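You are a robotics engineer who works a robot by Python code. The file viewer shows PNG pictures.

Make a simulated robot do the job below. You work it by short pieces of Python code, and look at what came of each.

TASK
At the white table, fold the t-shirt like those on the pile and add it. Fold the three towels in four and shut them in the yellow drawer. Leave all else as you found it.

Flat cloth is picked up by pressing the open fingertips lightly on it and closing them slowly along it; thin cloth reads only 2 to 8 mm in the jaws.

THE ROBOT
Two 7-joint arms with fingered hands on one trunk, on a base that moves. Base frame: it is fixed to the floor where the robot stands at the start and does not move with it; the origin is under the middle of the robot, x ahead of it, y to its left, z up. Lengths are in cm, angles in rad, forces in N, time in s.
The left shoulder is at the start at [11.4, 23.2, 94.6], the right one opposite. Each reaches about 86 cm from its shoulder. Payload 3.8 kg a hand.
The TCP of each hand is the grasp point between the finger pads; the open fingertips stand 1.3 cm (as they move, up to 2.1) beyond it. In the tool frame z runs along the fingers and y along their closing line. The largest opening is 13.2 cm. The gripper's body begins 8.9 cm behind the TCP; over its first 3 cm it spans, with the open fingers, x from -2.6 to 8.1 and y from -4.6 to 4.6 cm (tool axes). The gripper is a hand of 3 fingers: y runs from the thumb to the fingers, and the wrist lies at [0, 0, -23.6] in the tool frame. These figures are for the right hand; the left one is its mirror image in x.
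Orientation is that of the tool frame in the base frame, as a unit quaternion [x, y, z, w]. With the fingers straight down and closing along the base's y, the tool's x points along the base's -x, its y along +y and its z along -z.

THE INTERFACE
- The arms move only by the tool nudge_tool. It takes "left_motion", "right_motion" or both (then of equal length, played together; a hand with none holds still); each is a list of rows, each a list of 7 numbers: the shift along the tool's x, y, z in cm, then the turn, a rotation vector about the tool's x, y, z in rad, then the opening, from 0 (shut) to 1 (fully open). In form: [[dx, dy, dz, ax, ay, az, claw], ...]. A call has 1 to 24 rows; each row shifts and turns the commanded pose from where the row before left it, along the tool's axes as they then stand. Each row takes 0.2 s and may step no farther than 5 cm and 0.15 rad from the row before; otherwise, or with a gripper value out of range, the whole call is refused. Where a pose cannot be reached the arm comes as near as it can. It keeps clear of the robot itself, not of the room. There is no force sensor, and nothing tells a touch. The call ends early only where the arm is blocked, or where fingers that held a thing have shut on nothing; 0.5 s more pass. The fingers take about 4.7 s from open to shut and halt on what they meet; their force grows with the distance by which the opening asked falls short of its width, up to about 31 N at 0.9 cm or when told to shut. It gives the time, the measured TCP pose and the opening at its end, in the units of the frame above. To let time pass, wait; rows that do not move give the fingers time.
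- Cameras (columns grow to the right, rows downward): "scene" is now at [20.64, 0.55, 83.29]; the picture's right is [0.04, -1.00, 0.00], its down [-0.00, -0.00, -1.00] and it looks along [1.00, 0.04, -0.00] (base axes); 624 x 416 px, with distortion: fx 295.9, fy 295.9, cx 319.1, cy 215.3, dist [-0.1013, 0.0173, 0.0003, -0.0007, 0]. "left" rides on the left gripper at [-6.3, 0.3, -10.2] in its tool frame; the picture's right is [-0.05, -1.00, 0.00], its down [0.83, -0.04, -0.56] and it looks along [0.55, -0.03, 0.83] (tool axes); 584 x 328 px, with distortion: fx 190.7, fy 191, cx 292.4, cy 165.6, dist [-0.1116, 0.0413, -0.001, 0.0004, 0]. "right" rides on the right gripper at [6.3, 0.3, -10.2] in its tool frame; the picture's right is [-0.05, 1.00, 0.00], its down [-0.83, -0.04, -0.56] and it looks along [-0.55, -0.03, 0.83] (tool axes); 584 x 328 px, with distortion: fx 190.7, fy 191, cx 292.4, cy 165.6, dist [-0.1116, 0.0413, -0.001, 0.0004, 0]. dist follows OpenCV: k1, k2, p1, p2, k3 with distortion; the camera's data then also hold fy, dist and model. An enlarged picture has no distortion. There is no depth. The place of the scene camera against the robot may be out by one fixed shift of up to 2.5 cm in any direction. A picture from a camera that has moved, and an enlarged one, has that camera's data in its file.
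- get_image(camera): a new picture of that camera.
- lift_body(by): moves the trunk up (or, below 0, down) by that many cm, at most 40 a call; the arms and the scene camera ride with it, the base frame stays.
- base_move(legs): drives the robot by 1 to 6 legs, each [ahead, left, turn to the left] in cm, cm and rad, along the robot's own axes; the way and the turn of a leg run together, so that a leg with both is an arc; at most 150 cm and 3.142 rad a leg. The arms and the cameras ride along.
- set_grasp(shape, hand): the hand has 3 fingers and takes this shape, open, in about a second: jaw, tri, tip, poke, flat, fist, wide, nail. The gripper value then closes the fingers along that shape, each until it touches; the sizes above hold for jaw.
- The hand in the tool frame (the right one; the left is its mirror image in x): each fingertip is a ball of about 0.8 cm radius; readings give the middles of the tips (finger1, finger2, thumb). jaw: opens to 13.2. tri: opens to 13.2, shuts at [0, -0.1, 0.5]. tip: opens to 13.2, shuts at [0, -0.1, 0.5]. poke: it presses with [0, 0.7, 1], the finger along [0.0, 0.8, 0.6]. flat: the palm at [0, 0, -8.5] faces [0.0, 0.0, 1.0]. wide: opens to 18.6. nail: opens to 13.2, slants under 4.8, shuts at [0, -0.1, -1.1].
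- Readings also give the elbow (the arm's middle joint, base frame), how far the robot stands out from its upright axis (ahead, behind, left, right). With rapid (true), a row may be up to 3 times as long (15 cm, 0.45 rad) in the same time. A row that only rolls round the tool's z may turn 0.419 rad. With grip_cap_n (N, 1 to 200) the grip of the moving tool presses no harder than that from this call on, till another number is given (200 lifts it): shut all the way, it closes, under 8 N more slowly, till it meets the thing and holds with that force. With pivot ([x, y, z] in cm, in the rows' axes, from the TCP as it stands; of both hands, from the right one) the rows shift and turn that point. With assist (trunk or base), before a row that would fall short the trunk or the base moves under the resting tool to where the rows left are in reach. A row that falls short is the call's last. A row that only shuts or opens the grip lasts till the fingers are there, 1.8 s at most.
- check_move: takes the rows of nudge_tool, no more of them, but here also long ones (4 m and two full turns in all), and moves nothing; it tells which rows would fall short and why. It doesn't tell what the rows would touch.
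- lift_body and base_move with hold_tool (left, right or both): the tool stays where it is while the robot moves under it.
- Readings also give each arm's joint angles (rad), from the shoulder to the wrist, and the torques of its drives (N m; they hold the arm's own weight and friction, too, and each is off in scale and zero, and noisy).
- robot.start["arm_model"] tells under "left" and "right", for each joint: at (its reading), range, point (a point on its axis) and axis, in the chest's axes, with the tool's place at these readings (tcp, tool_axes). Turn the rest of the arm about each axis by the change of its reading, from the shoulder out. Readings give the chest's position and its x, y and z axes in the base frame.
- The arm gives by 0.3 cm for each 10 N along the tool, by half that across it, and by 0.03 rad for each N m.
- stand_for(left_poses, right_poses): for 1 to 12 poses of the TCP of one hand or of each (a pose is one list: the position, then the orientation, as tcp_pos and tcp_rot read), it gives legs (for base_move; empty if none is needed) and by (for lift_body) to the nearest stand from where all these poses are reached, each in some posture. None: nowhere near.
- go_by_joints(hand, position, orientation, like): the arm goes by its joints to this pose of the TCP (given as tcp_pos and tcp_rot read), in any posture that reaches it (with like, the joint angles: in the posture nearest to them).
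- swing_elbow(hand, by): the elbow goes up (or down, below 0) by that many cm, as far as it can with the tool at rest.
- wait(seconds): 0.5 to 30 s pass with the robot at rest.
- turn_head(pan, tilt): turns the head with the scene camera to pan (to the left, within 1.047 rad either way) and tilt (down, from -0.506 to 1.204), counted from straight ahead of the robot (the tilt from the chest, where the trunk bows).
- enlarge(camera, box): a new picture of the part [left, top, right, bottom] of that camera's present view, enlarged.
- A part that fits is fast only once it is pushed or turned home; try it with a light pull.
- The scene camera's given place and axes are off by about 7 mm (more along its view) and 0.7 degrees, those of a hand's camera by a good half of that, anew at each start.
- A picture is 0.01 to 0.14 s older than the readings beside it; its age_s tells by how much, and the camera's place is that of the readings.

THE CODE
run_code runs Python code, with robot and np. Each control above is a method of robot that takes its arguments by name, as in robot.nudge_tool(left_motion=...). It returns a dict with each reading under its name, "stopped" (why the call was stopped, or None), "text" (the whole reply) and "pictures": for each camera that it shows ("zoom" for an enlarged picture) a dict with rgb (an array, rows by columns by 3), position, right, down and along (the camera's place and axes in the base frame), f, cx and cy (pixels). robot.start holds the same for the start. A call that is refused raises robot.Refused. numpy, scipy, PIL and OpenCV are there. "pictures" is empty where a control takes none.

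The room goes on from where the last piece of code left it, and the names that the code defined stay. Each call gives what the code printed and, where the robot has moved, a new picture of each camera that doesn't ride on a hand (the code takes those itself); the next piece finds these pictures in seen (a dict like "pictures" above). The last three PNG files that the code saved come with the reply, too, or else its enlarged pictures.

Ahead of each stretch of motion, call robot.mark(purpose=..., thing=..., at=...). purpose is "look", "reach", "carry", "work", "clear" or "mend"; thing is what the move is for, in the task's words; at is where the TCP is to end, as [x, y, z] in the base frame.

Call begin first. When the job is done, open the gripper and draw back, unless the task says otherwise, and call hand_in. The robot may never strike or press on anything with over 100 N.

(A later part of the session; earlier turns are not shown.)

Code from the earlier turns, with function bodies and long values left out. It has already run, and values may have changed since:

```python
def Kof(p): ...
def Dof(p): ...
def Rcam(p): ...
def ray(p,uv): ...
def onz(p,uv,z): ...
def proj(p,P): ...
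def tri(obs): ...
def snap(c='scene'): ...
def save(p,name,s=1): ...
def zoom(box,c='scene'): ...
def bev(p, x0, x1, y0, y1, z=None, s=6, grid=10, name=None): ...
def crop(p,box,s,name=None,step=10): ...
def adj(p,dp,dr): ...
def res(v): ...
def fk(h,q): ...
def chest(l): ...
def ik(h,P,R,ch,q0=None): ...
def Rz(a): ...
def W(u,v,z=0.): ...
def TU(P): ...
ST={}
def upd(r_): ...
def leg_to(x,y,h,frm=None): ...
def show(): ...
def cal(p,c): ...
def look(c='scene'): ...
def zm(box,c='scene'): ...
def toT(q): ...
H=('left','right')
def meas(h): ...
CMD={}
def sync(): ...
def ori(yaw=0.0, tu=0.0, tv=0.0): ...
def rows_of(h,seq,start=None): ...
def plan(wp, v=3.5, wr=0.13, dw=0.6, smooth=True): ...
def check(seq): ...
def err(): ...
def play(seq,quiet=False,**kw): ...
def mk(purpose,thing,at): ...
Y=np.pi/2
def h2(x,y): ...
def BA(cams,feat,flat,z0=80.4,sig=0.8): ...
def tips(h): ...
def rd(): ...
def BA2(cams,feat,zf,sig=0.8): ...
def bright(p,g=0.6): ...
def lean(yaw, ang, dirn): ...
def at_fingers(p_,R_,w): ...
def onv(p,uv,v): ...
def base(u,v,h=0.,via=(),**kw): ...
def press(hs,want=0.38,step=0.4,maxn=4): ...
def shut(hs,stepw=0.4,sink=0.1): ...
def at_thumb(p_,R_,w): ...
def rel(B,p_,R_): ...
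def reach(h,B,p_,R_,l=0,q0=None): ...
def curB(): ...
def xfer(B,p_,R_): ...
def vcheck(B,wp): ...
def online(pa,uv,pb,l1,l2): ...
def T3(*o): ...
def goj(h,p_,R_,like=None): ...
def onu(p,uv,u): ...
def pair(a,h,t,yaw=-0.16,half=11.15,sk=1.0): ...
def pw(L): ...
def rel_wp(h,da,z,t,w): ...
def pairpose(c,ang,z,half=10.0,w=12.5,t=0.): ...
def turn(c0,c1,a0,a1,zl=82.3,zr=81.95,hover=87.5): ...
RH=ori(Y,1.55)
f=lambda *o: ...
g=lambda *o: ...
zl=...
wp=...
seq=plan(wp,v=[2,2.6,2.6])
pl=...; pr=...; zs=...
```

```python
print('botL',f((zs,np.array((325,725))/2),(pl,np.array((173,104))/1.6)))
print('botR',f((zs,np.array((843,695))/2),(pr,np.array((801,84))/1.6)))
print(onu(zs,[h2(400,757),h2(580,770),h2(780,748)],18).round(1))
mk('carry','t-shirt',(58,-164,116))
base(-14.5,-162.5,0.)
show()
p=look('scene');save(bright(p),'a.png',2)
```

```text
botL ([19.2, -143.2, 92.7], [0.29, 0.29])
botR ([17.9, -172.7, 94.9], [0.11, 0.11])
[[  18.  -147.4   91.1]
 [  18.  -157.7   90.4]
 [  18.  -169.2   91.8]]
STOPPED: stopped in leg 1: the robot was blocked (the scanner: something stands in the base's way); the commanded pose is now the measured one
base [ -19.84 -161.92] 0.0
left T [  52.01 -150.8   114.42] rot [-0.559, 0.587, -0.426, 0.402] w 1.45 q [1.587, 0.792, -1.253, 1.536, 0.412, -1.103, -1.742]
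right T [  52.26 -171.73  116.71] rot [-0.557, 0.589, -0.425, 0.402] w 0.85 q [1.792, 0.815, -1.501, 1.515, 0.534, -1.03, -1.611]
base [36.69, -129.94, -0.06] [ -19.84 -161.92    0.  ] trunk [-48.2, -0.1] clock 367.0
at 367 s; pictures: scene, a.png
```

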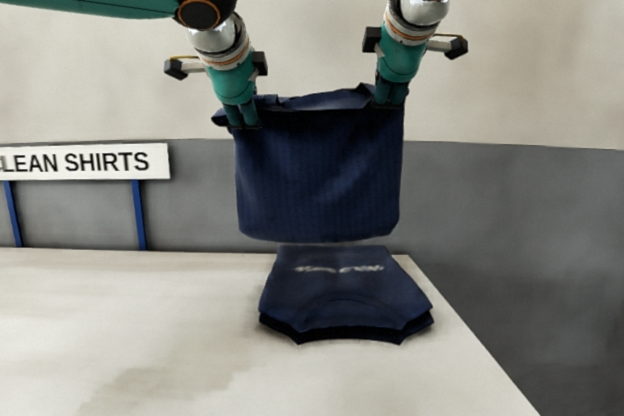

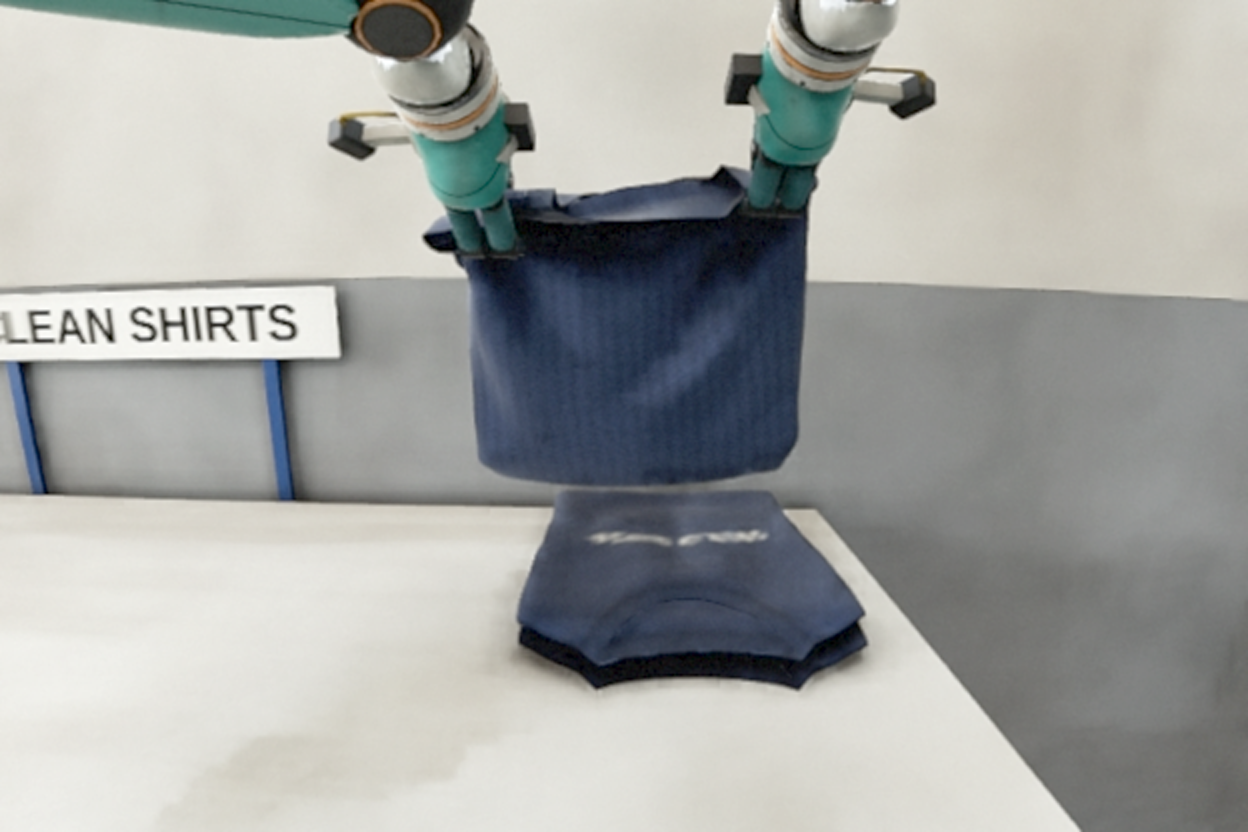

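```python
B=curB()
for l in (0,-4,-8,-12):
  for (u,z,t) in [(69.5,110,1.45),(69.5,107,1.45),(67.5,108,1.45),(46,86.5,0.95)]:
    print(l,u,z,t,reach('left',B,(u,-155.5,z),ori(Y,t),l),reach('right',B,(u,-176.3,z+2),ori(Y,t),l))
for uu in (67.5,69.5):
    seq=plan({'left':[((uu,-155.5,112),ori(Y,1.45)),((uu,-155.5,106),ori(Y,1.45))],'right':[((uu,-176.3,114),ori(Y,1.45)),((uu,-176.3,108),ori(Y,1.45))]},v=4.5);check(seq)
zp=zm([230,220,460,360],'scene');save(bright(zp,.5),'a.png',2)
```

```text
0 69.5 110 1.45 l e=3.7 tcp=[89.  6.] wrist=[ 66.   6. 113.] q7=-1.5 r e=1.9 tcp=[ 89. -14.] wrist=[ 66. -14. 115.] q7=-1.7
0 69.5 107 1.45 l e=4.1 tcp=[89.  6.] wrist=[ 66.   6. 110.] q7=-1.5 r e=2.2 tcp=[ 89. -14.] wrist=[ 66. -14. 112.] q7=-1.5
0 67.5 108 1.45 l e=2.0 tcp=[87.  6.] wrist=[ 64.   6. 111.] q7=-1.5 r e=0.2 tcp=[ 87. -14.] wrist=[ 64. -14. 113.] q7=-1.5
0 46 86.5 0.95 l e=0.0 tcp=[66.  6.] wrist=[ 47.   6. 100.] q7=-1.6 r e=0.0 tcp=[ 66. -14.] wrist=[ 47. -14. 102.] q7=-1.4
-4 69.5 110 1.45 l e=1.9 tcp=[89.  6.] wrist=[ 66.   6. 113.] q7=-1.8 r e=0.3 tcp=[ 89. -14.] wrist=[ 66. -14. 115.] q7=-1.9
-4 69.5 107 1.45 l e=2.1 tcp=[89.  6.] wrist=[ 66.   6. 110.] q7=-1.7 r e=0.4 tcp=[ 89. -14.] wrist=[ 66. -14. 112.] q7=-1.7
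-4 67.5 108 1.45 l e=0.2 tcp=[87.  6.] wrist=[ 64.   6. 111.] q7=-1.7 r e=0.0 tcp=[ 87. -14.] wrist=[ 64. -14. 113.] q7=-1.5
-4 46 86.5 0.95 l e=0.0 tcp=[66.  6.] wrist=[ 47.   6. 100.] q7=-1.6 r e=0.0 tcp=[ 66. -14.] wrist=[ 47. -14. 102.] q7=-1.5
-8 69.5 110 1.45 l e=0.5 tcp=[89.  6.] wrist=[ 66.   6. 113.] q7=-1.9 r e=0.0 tcp=[ 89. -14.] wrist=[ 66. -14. 115.] q7=-1.8
-8 69.5 107 1.45 l e=0.5 tcp=[89.  6.] wrist=[ 66.   6. 110.] q7=-1.9 r e=0.0 tcp=[ 89. -14.] wrist=[ 66. -14. 112.] q7=-1.7
-8 67.5 108 1.45 l e=0.0 tcp=[87.  6.] wrist=[ 64.   6. 111.] q7=-1.8 r e=0.0 tcp=[ 87. -14.] wrist=[ 64. -14. 113.] q7=-1.6
-8 46 86.5 0.95 l e=0.0 tcp=[66.  6.] wrist=[ 47.   6. 100.] q7=-1.6 r e=0.0 tcp=[ 66. -14.] wrist=[ 47. -14. 102.] q7=-1.5
-12 69.5 110 1.45 l e=0.0 tcp=[89.  6.] wrist=[ 66.   6. 113.] q7=-1.9 r e=0.0 tcp=[ 89. -14.] wrist=[ 66. -14. 115.] q7=-1.9
-12 69.5 107 1.45 l e=0.0 tcp=[89.  6.] wrist=[ 66.   6. 110.] q7=-1.8 r e=0.0 tcp=[ 89. -14.] wrist=[ 66. -14. 112.] q7=-1.8
-12 67.5 108 1.45 l e=0.0 tcp=[87.  6.] wrist=[ 64.   6. 111.] q7=-1.8 r e=0.0 tcp=[ 87. -14.] wrist=[ 64. -14. 113.] q7=-1.7
-12 46 86.5 0.95 l e=0.0 tcp=[66.  6.] wrist=[ 47.   6. 100.] q7=-1.7 r e=0.0 tcp=[ 66. -14.] wrist=[ 47. -14. 102.] q7=-1.6
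check: left hand would fall short: row 5, 6, 8 (row 5: the arm is stretched; short by 1.4 cm and 0.035 rad; the last pose is in reach with the trunk moved by -10.0 cm; with assist the robot looks for a place from which the rows are in reach)
right hand would fall short: row 8 (row 8: the arm is stretched; short by 1.2 cm and 0.0 rad; the last pose is in reach with the trunk moved by -10.0 cm; with assist the robot looks for a place from which the rows are in reach)
left fingertips at the last pose, as now bent (base frame): [[124.4, -127.6, 105.1], [124.3, -130.0, 105.2], [124.4, -128.8, 107.2]]
right fingertips at the last pose, as now bent (base frame): [[123.2, -150.7, 107.3], [123.2, -148.3, 107.4], [123.0, -149.5, 108.8]]
check: left hand would fall short: row 5, 6, 8 (row 5: the arm is stretched; short by 2.3 cm and 0.017 rad; the last pose is in reach with the trunk moved by -5.0 cm; with assist the robot looks for a place from which the rows are in reach)
right hand would fall short: row 5, 6, 8 (row 5: the arm is stretched; short by 0.5 cm and 0.0 rad; the last pose is in reach with the trunk moved by -10.0 cm; with assist the robot looks for a place from which the rows are in reach)
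left fingertips at the last pose, as now bent (base frame): [[126.4, -127.7, 105.1], [126.3, -130.1, 105.2], [126.4, -128.9, 107.2]]
right fingertips at the last pose, as now bent (base frame): [[125.2, -150.9, 107.3], [125.2, -148.5, 107.4], [125.0, -149.6, 108.7]]
at 367 s; pictures: scene, a.png
```

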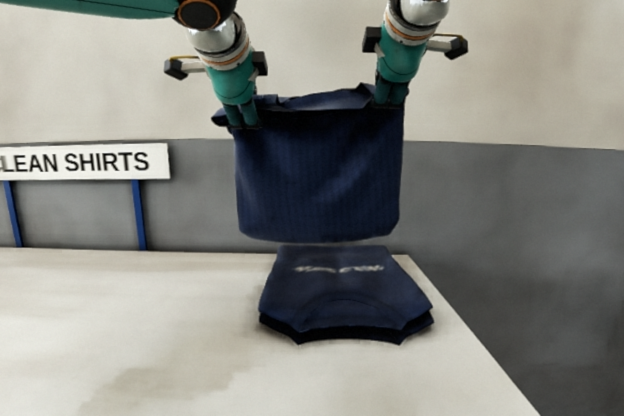

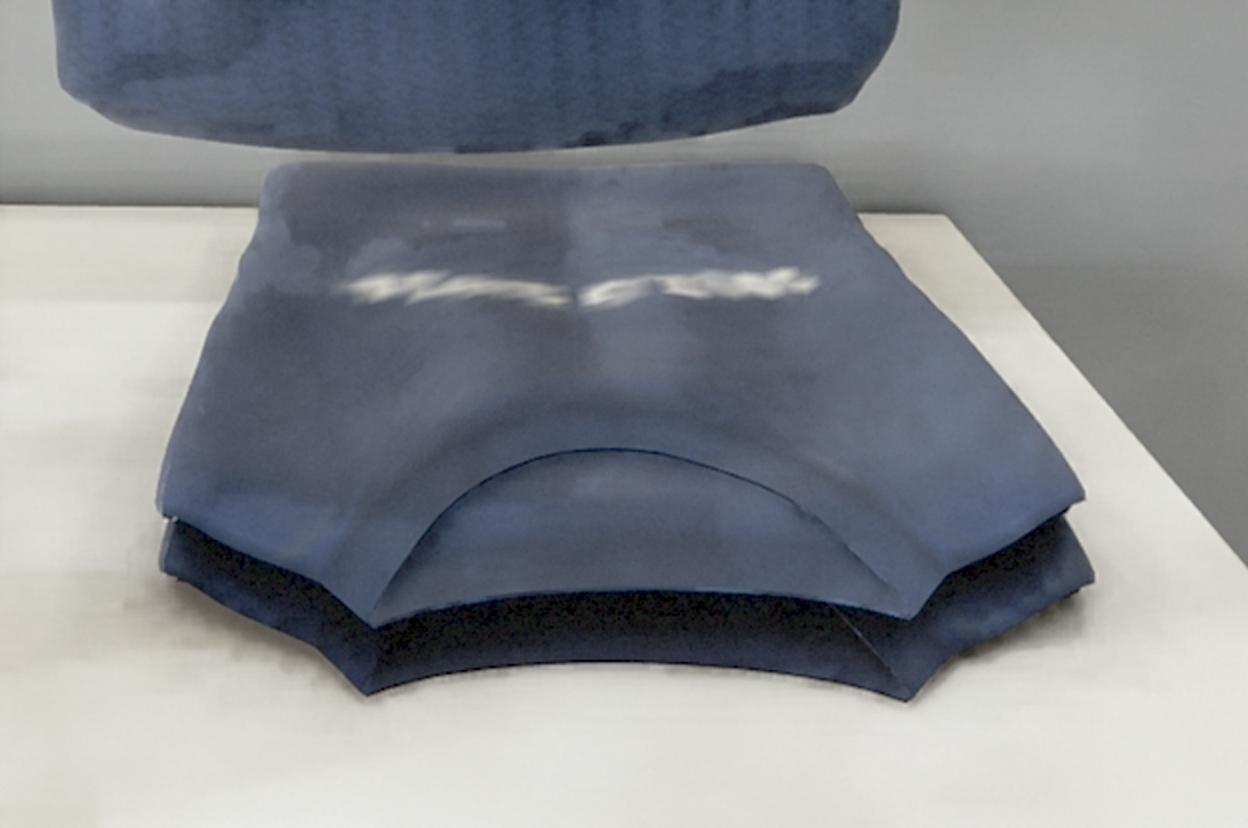

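```python
print(onz(zp,[h2(272,168),h2(822,167),h2(160,512),h2(1083,497)],83.0).round(1))
print(onz(zp,[h2(368,695),h2(905,700),h2(945,214)],80.1).round(1))
mk('carry','t-shirt',(69.5,-166,111))
upd(robot.lift_body(by=-9,hold_tool='both'));print(ST.get('stopped'));sync();show()
seq=plan({'left':[((69.5,-155.5,112),ori(Y,1.42)),((69.5,-155.5,106),ori(Y,1.42))],'right':[((69.5,-176.3,114),ori(Y,1.42)),((69.5,-176.3,108),ori(Y,1.42))]},v=4.5);check(seq)
```

```text
[[  75.1 -151.5   83. ]
 [  75.9 -178.9   83. ]
 [  43.7 -152.2   83. ]
 [  44.8 -179.9   83. ]]
[[  39.4 -158.6   80.1]
 [  39.3 -173.2   80.1]
 [  77.1 -185.7   80.1]]
None
left T [  51.92 -150.76  114.56] rot [-0.559, 0.586, -0.427, 0.402] w 1.45 q [1.962, 0.969, -1.068, 1.742, 0.559, -1.344, -1.887]
right T [  52.21 -171.79  116.78] rot [-0.556, 0.588, -0.426, 0.404] w 0.85 q [2.192, 1.011, -1.337, 1.703, 0.686, -1.243, -1.777]
base [36.68, -129.93, -0.06] [ -19.85 -161.91    0.  ] trunk [-39.2, 8.9] clock 369.2
check: every row is in reach
left fingertips at the last pose, as now bent (base frame): [[126.5, -127.8, 104.9], [126.3, -130.2, 105.0], [126.5, -129.0, 107.0]]
right fingertips at the last pose, as now bent (base frame): [[125.2, -150.8, 107.2], [125.2, -148.4, 107.3], [125.1, -149.6, 108.6]]
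at 370 s; pictures: scene
```

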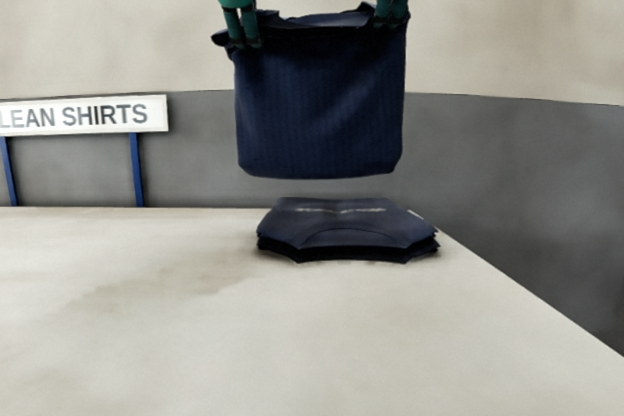

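```python
wp={'left':[((63,-154.3,112.5),ori(Y,1.38)),((69.5,-155.1,109.3),ori(Y,1.42))],'right':[((63,-175.2,114.8),ori(Y,1.38)),((69.7,-176.0,111.6),ori(Y,1.42))]}
seq=plan(wp,v=[2.2,1.4])
play(seq)
p=look('scene');zs=zm([220,40,460,280],'scene');save(bright(zs,.5),'a.png',2)
pl=look('left');pr=look('right')
save(np.vstack([bright(pl['rgb']),bright(pr['rgb'])]),'b.png',2)
```

```text
rows 11 {'left': ([0.05, -0.04, 0.0], 0.005, 1.44), 'right': ([-0.05, 0.02, 0.1], 0.005, 0.85)}
at 374 s; pictures: scene, a.png, b.png
```

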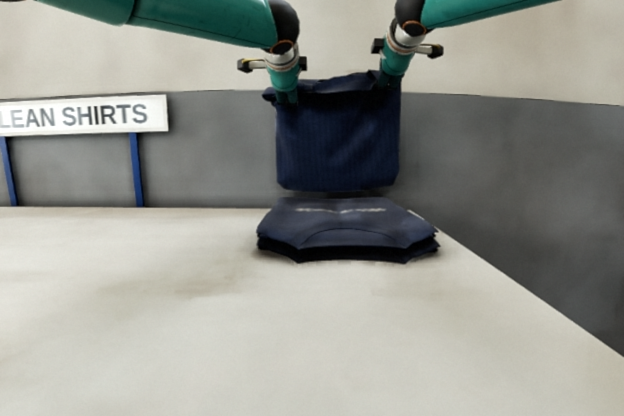

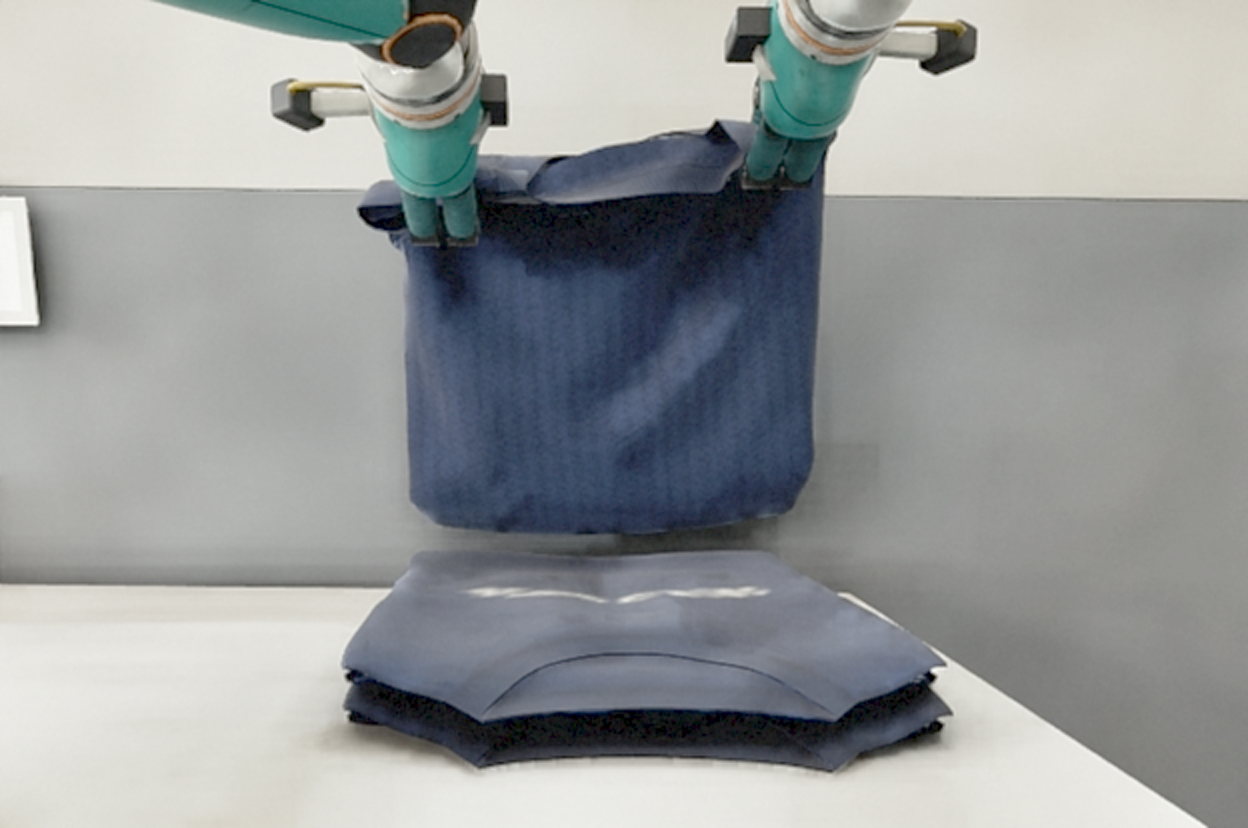

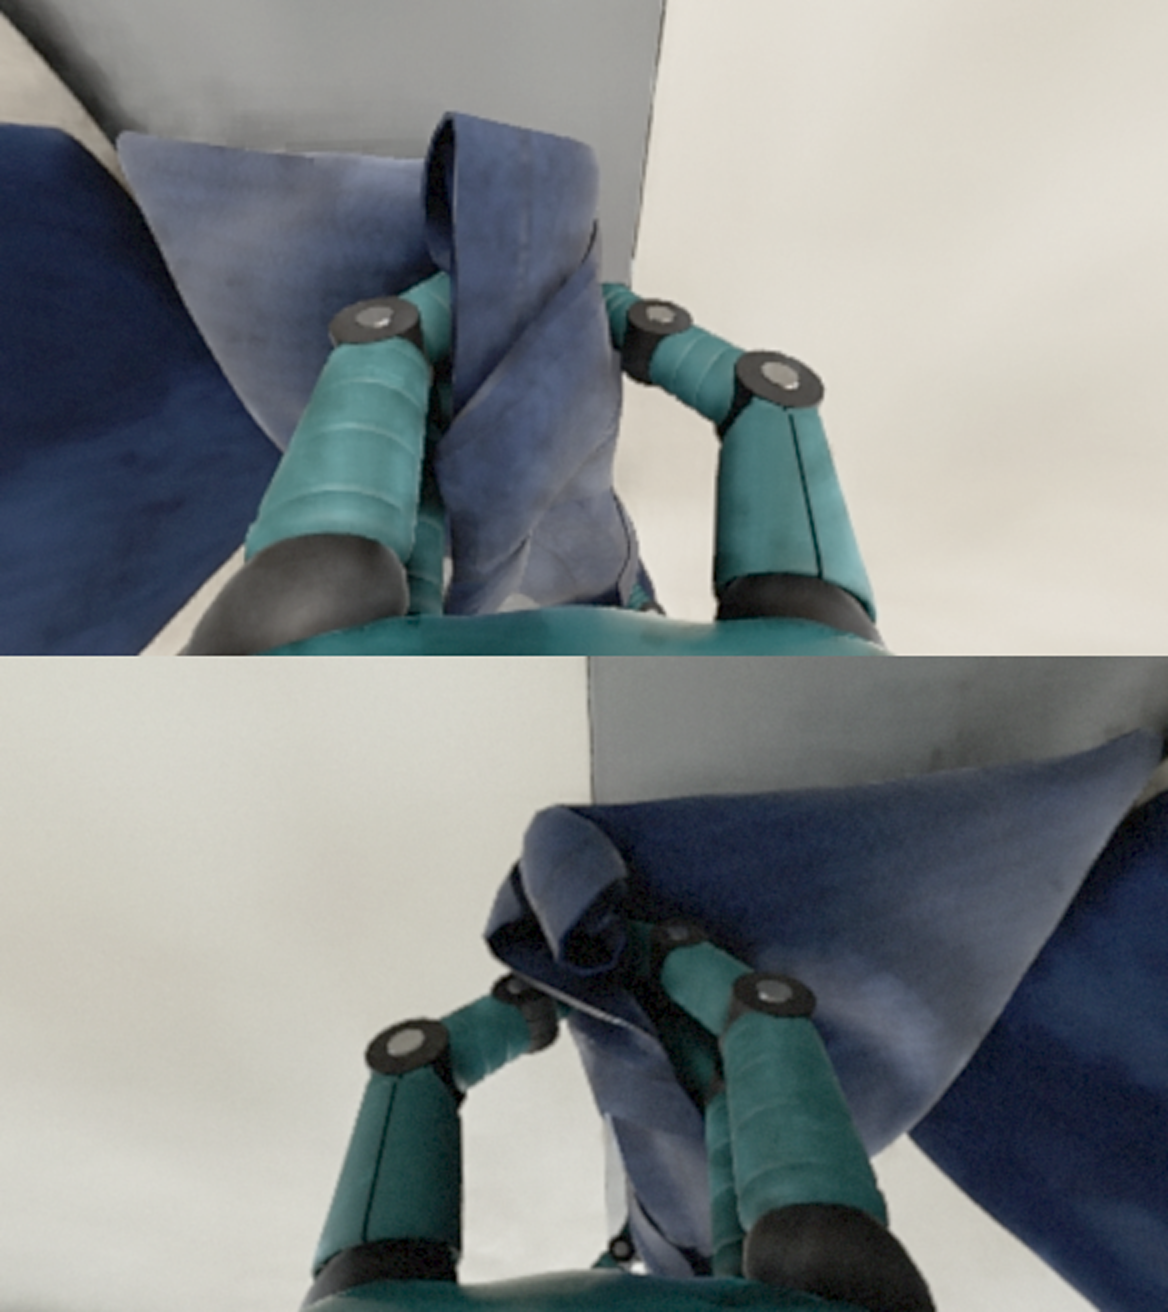

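```python
print('botL',f((zs,np.array((412,497))/2),(pl,np.array((118,135))/2)))
print('botR',f((zs,np.array((808,487))/2),(pr,np.array((1150,731-656))/2)))
print('pile farL',onz(pl,[h2(62,128)],83).round(1),'wall/table',onz(pl,[h2(80,105)],80).round(1))
print(onz(pl,[h2(140,210),h2(250,415)],84.5).round(1), onz(pl,[h2(140,210),h2(250,415)],86.5).round(1))
```

```text
botL ([73.9, -151.5, 87.7], [0.11, 0.11])
botR ([73.5, -181.0, 88.7], [0.14, 0.14])
pile farL [[  75.3 -152.    83. ]] wall/table [[  78.3 -151.2   80. ]]
[[  74.9 -155.3   84.5]
 [  73.7 -169.7   84.5]] [[  73.7 -154.8   86.5]
 [  72.6 -168.2   86.5]]
at 374 s; pictures: none, as the robot has not moved
```

```python
mk('carry','t-shirt',(45.8,-165,86.6))
R_=[(69.2,109.3,1.42),(67,106.4,1.4),(60,101,1.33),(51.3,93,1.2),(46.2,88.2,1.08),(44.4,86.6,1.03)]
Ldu=[0,0.2,0.9,2.0,2.8,3.0];Ldz=[-2.3,-2.2,-1.7,-0.8,-0.2,0]
wp={'right':[((u,-175.2,z),ori(Y,t)) for u,z,t in R_],'left':[((u+a,-154.4,z+b),ori(Y,t)) for (u,z,t),a,b in zip(R_,Ldu,Ldz)]}
seq=plan(wp,v=[1.2,1.5,1.8,1.8,1.5,1.0])
if 'every row' in check(seq):
    play(seq)
    p=look('scene');zs=zm([200,100,480,300],'scene');save(bright(zs,.5),'a.png',2)
    pl=look('left');pr=look('right')
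    save(np.vstack([bright(pl['rgb']),bright(pr['rgb'])]),'b.png',2)
```

```text
check: every row is in reach
left fingertips at the last pose, as now bent (base frame): [[104.0, -125.3, 85.6], [103.9, -127.7, 85.7], [104.8, -126.6, 87.5]]
right fingertips at the last pose, as now bent (base frame): [[99.8, -148.2, 85.8], [99.9, -145.8, 85.9], [100.2, -147.0, 87.2]]
rows 24 {'left': ([0.04, -0.04, 0.36], 0.004, 1.4), 'right': ([-0.12, 0.01, 0.15], 0.002, 0.82)}
at 379 s; pictures: scene, a.png, b.png
```

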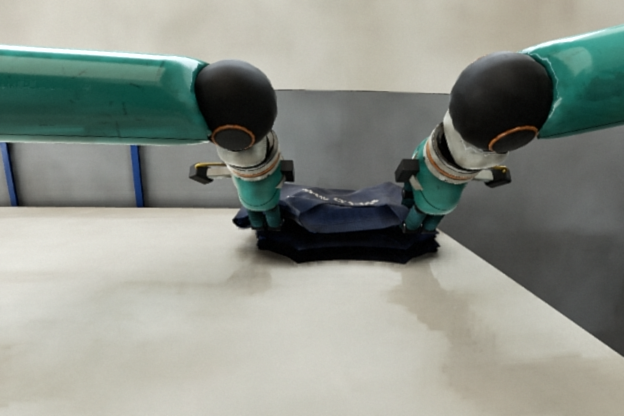

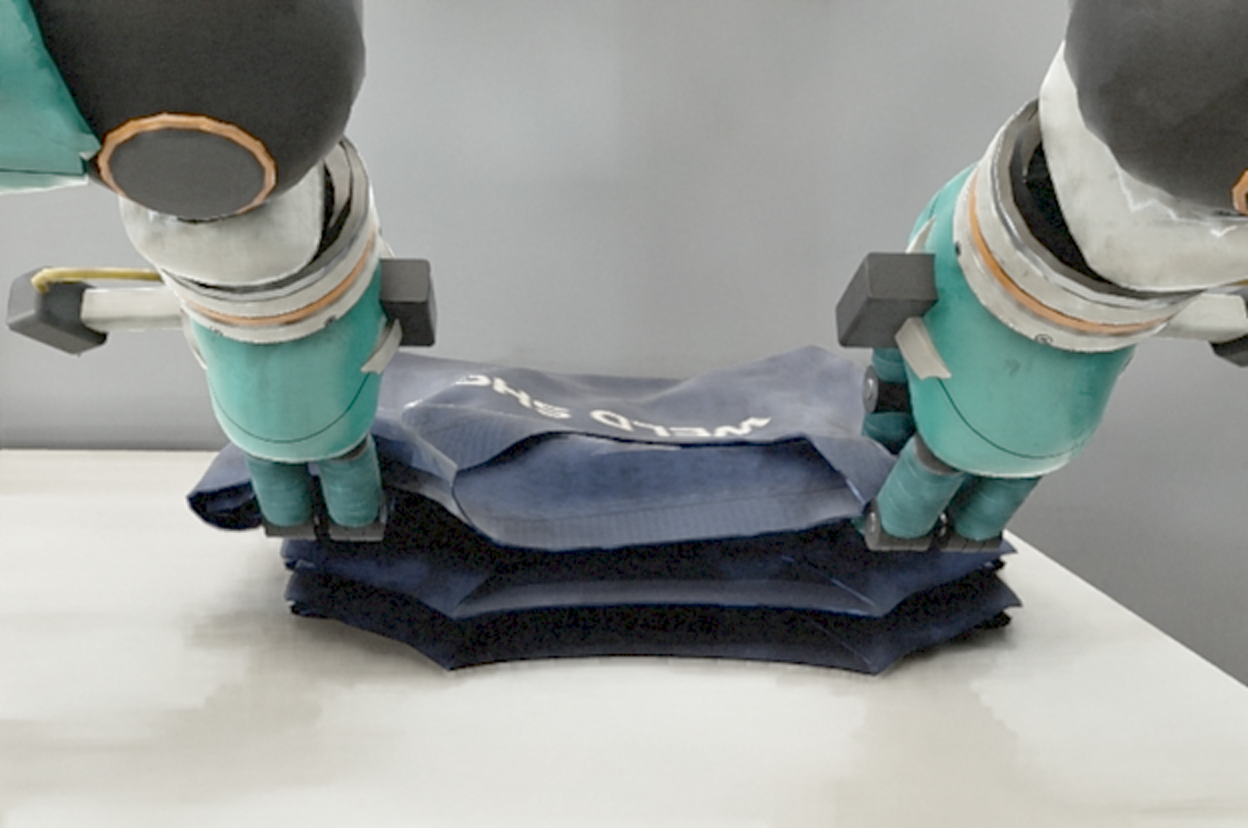

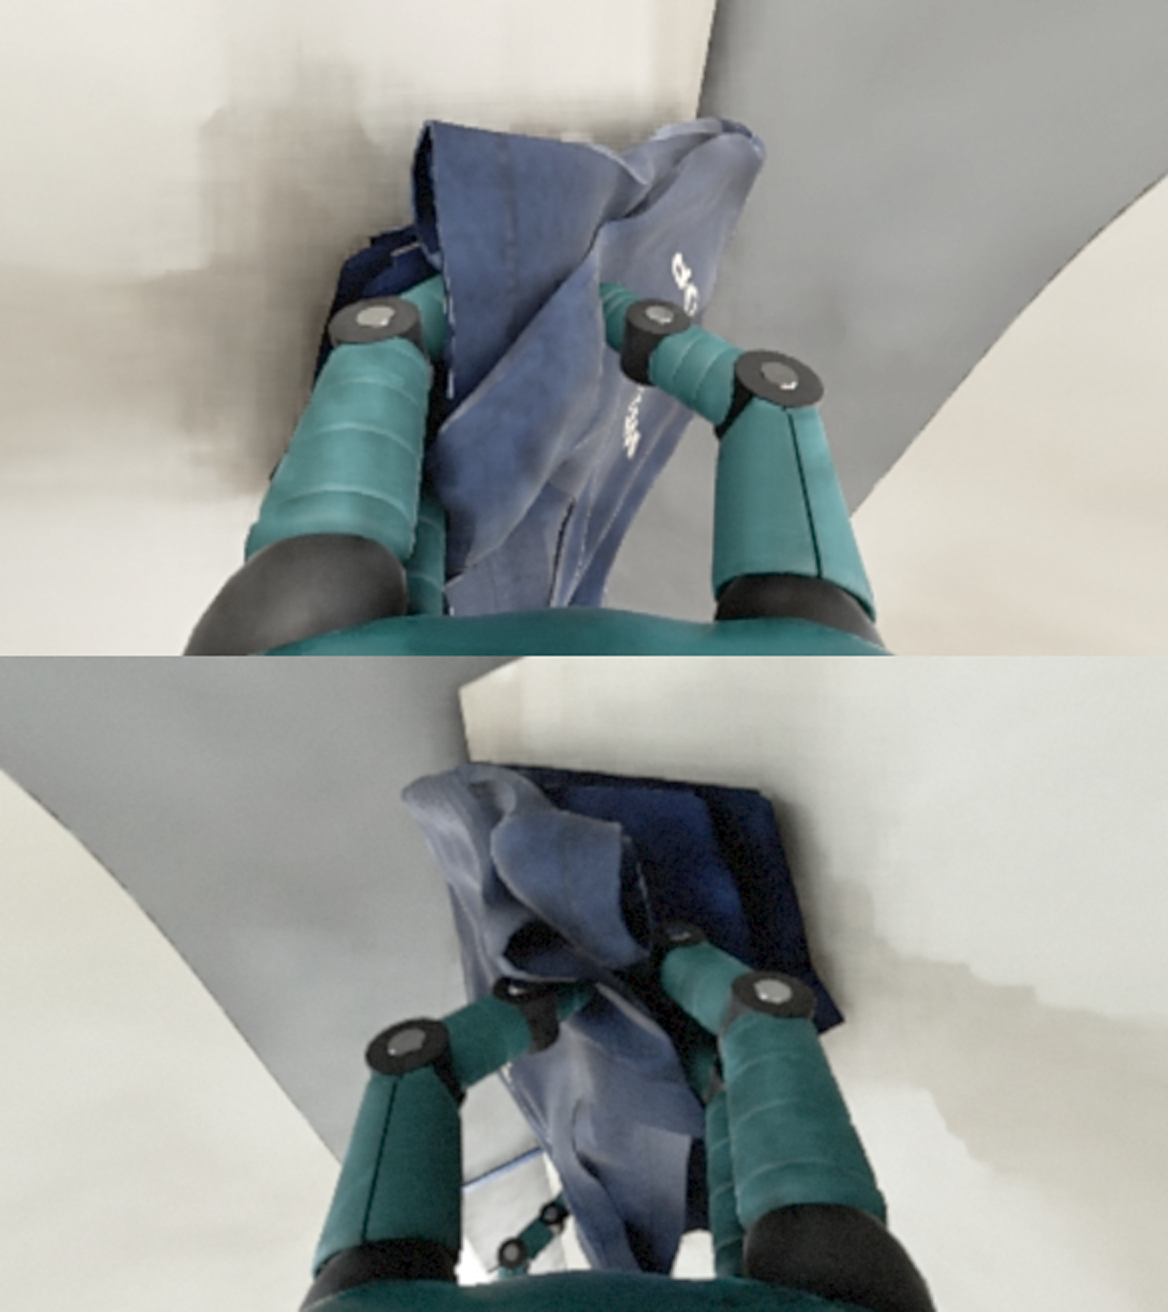

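```python
sync()
mk('clear','t-shirt',(28,-165,92))
wp={}
for h in H:
    c=CMD[h][0]
    wp[h]=[((c[0],c[1],c[2]+1.0),ori(Y,1.0),4.2),((c[0]-5,c[1],c[2]+0.9),ori(Y,.85),4.8),((35,c[1],87.2),ori(Y,.7),5.0),((27,c[1],94),ori(Y,.6),6.0)]
seq=plan(wp,v=[1,1.3,1.6,3],dw=0.6)
if 'every row' in check(seq):
    play(seq)
    upd(robot.lift_body(by=8.9));sync()
    p=look('scene');zs=zm([220,200,480,380],'scene');save(bright(zs,.5),'a.png',2)
    pl=look('left');pr=look('right')
    save(np.vstack([bright(pl['rgb']),bright(pr['rgb'])]),'b.png',2)
```

```text
check: every row is in reach
left fingertips at the last pose, as now bent (base frame): [[83.3, -124.1, 92.8], [83.1, -126.5, 92.9], [84.6, -125.4, 94.1]]
right fingertips at the last pose, as now bent (base frame): [[82.1, -147.1, 93.2], [82.3, -144.7, 93.4], [83.1, -146.0, 94.3]]
rows 20 {'left': ([-0.19, 0.0, -0.26], 0.003, 5.94), 'right': ([-0.01, -0.05, 0.11], 0.003, 5.91)}
at 385 s; pictures: scene, a.png, b.png
```

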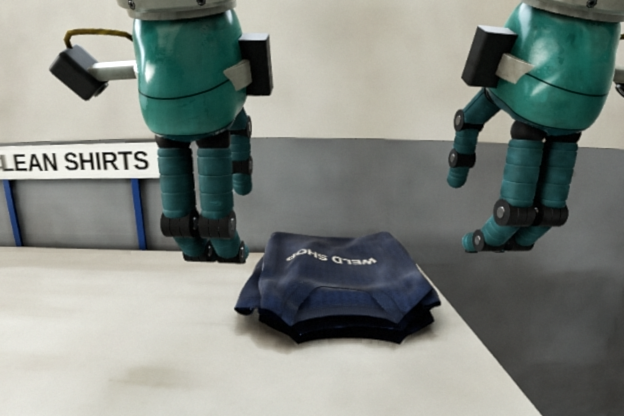

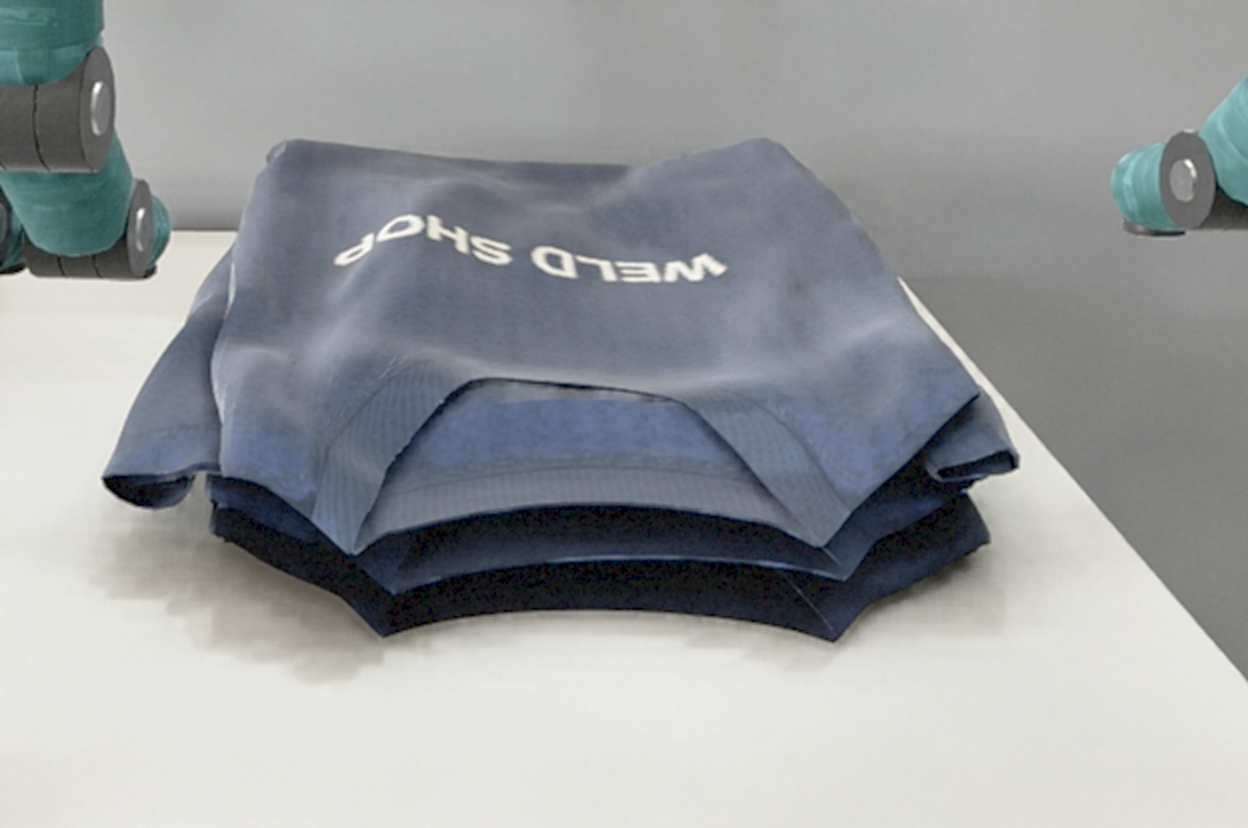

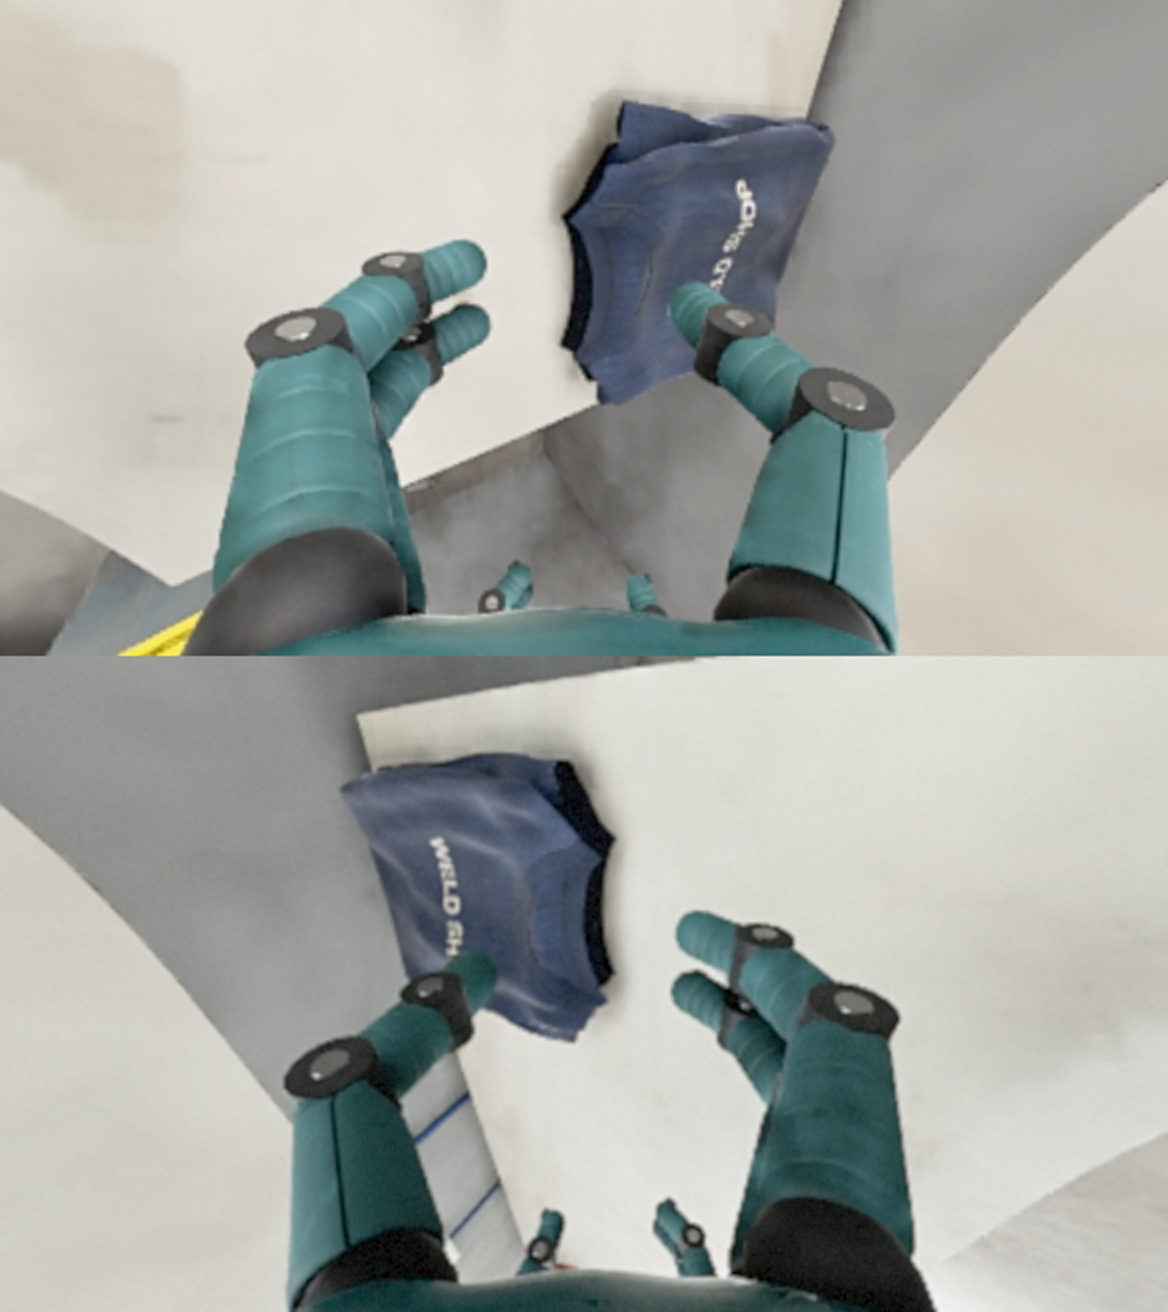

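```python
g=lambda *o: f(*[(a,np.array(b)/2) for a,b in o])
print('farL',g((zs,(290,141)),(pl,(833,137))))
print('farR',g((zs,(760,139)),(pr,(342,790-656))))
print('hemL',g((zs,(105,478)),(pl,(623,102))))
print('hemR',g((zs,(1017,455)),(pr,(557,762-656))))
print('shR',g((zs,(978,395)),(pr,(530,785-656))))
print('tipL',g((zs,(353,555)),(pl,(568,218))))
print('W',g((zs,(724,262)),(pr,(437,838-656))))
print('P',g((zs,(337,262)),(pl,(741,181))))
zl=zm([260,30,440,220],'left');zr=zm([150,20,330,210],'right')
save(np.vstack([bright(zl,.5),bright(zr,.5)]),'b.png',2)
```

```text
farL ([72.1, -151.3, 87.5], [0.12, 0.12])
farR ([74.0, -178.3, 86.8], [0.4, 0.4])
hemL ([42.9, -149.0, 83.8], [0.23, 0.23])
hemR ([41.5, -180.0, 85.2], [0.37, 0.37])
shR ([42.6, -178.7, 87.0], [0.1, 0.1])
tipL ([37.9, -157.9, 84.1], [0.08, 0.08])
W ([58.5, -173.3, 85.5], [0.23, 0.23])
P ([57.3, -155.6, 86.3], [0.33, 0.33])
at 385 s; pictures: b.png
```

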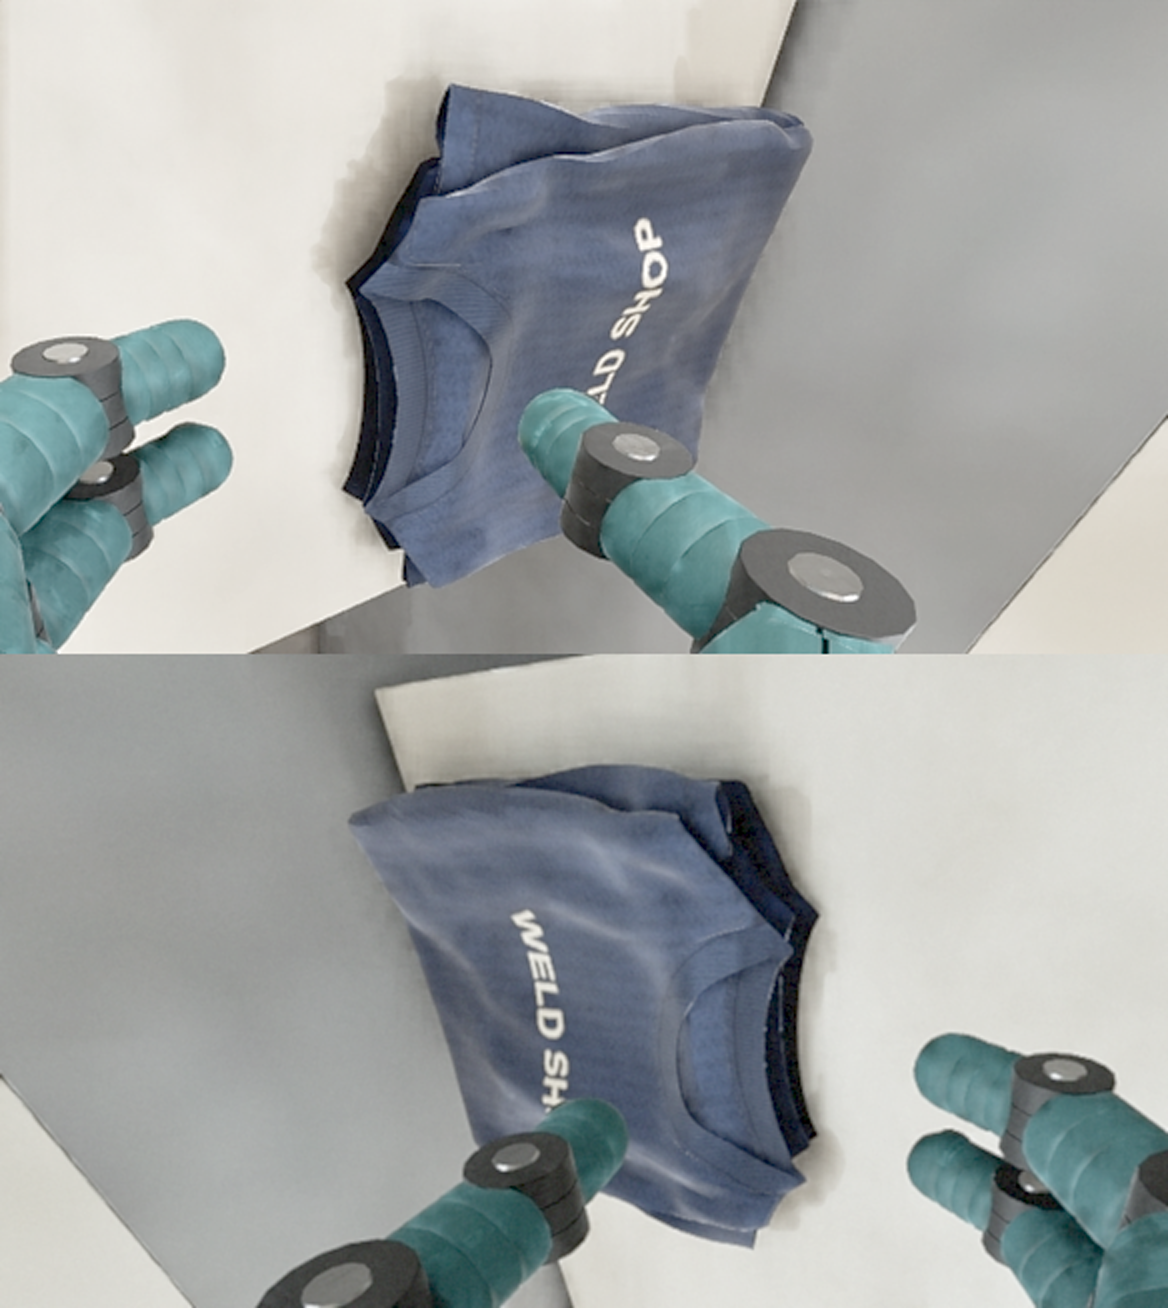

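```python
mk('reach','towels',(17,-48,103))
base(-30,-48,0.,via=[(-30,-145,0.)])
upd(robot.turn_head(pan=0.25,tilt=0.55))
show()
p=look('scene');save(p,'a.png',2)
pl=look('left');pr=look('right')
save(np.vstack([pl['rgb'],pr['rgb']]),'b.png',2)
```

```text
base [-29.5  -50.23] -0.007
left T [ 17.17 -43.34 102.6 ] rot [-0.651, 0.7, -0.213, 0.203] w 5.94 q [1.564, 0.84, -1.19, 2.136, 1.037, -1.627, -1.548]
right T [ 17.12 -63.99 103.  ] rot [-0.651, 0.699, -0.216, 0.2] w 5.91 q [1.531, 1.054, -1.187, 2.229, 1.072, -1.529, -1.62]
base [33.74, -17.88, -0.067] [-29.5  -50.24   0.  ] trunk [-48.1, 0.0] clock 396.9
at 397 s; pictures: scene, a.png, b.png
```

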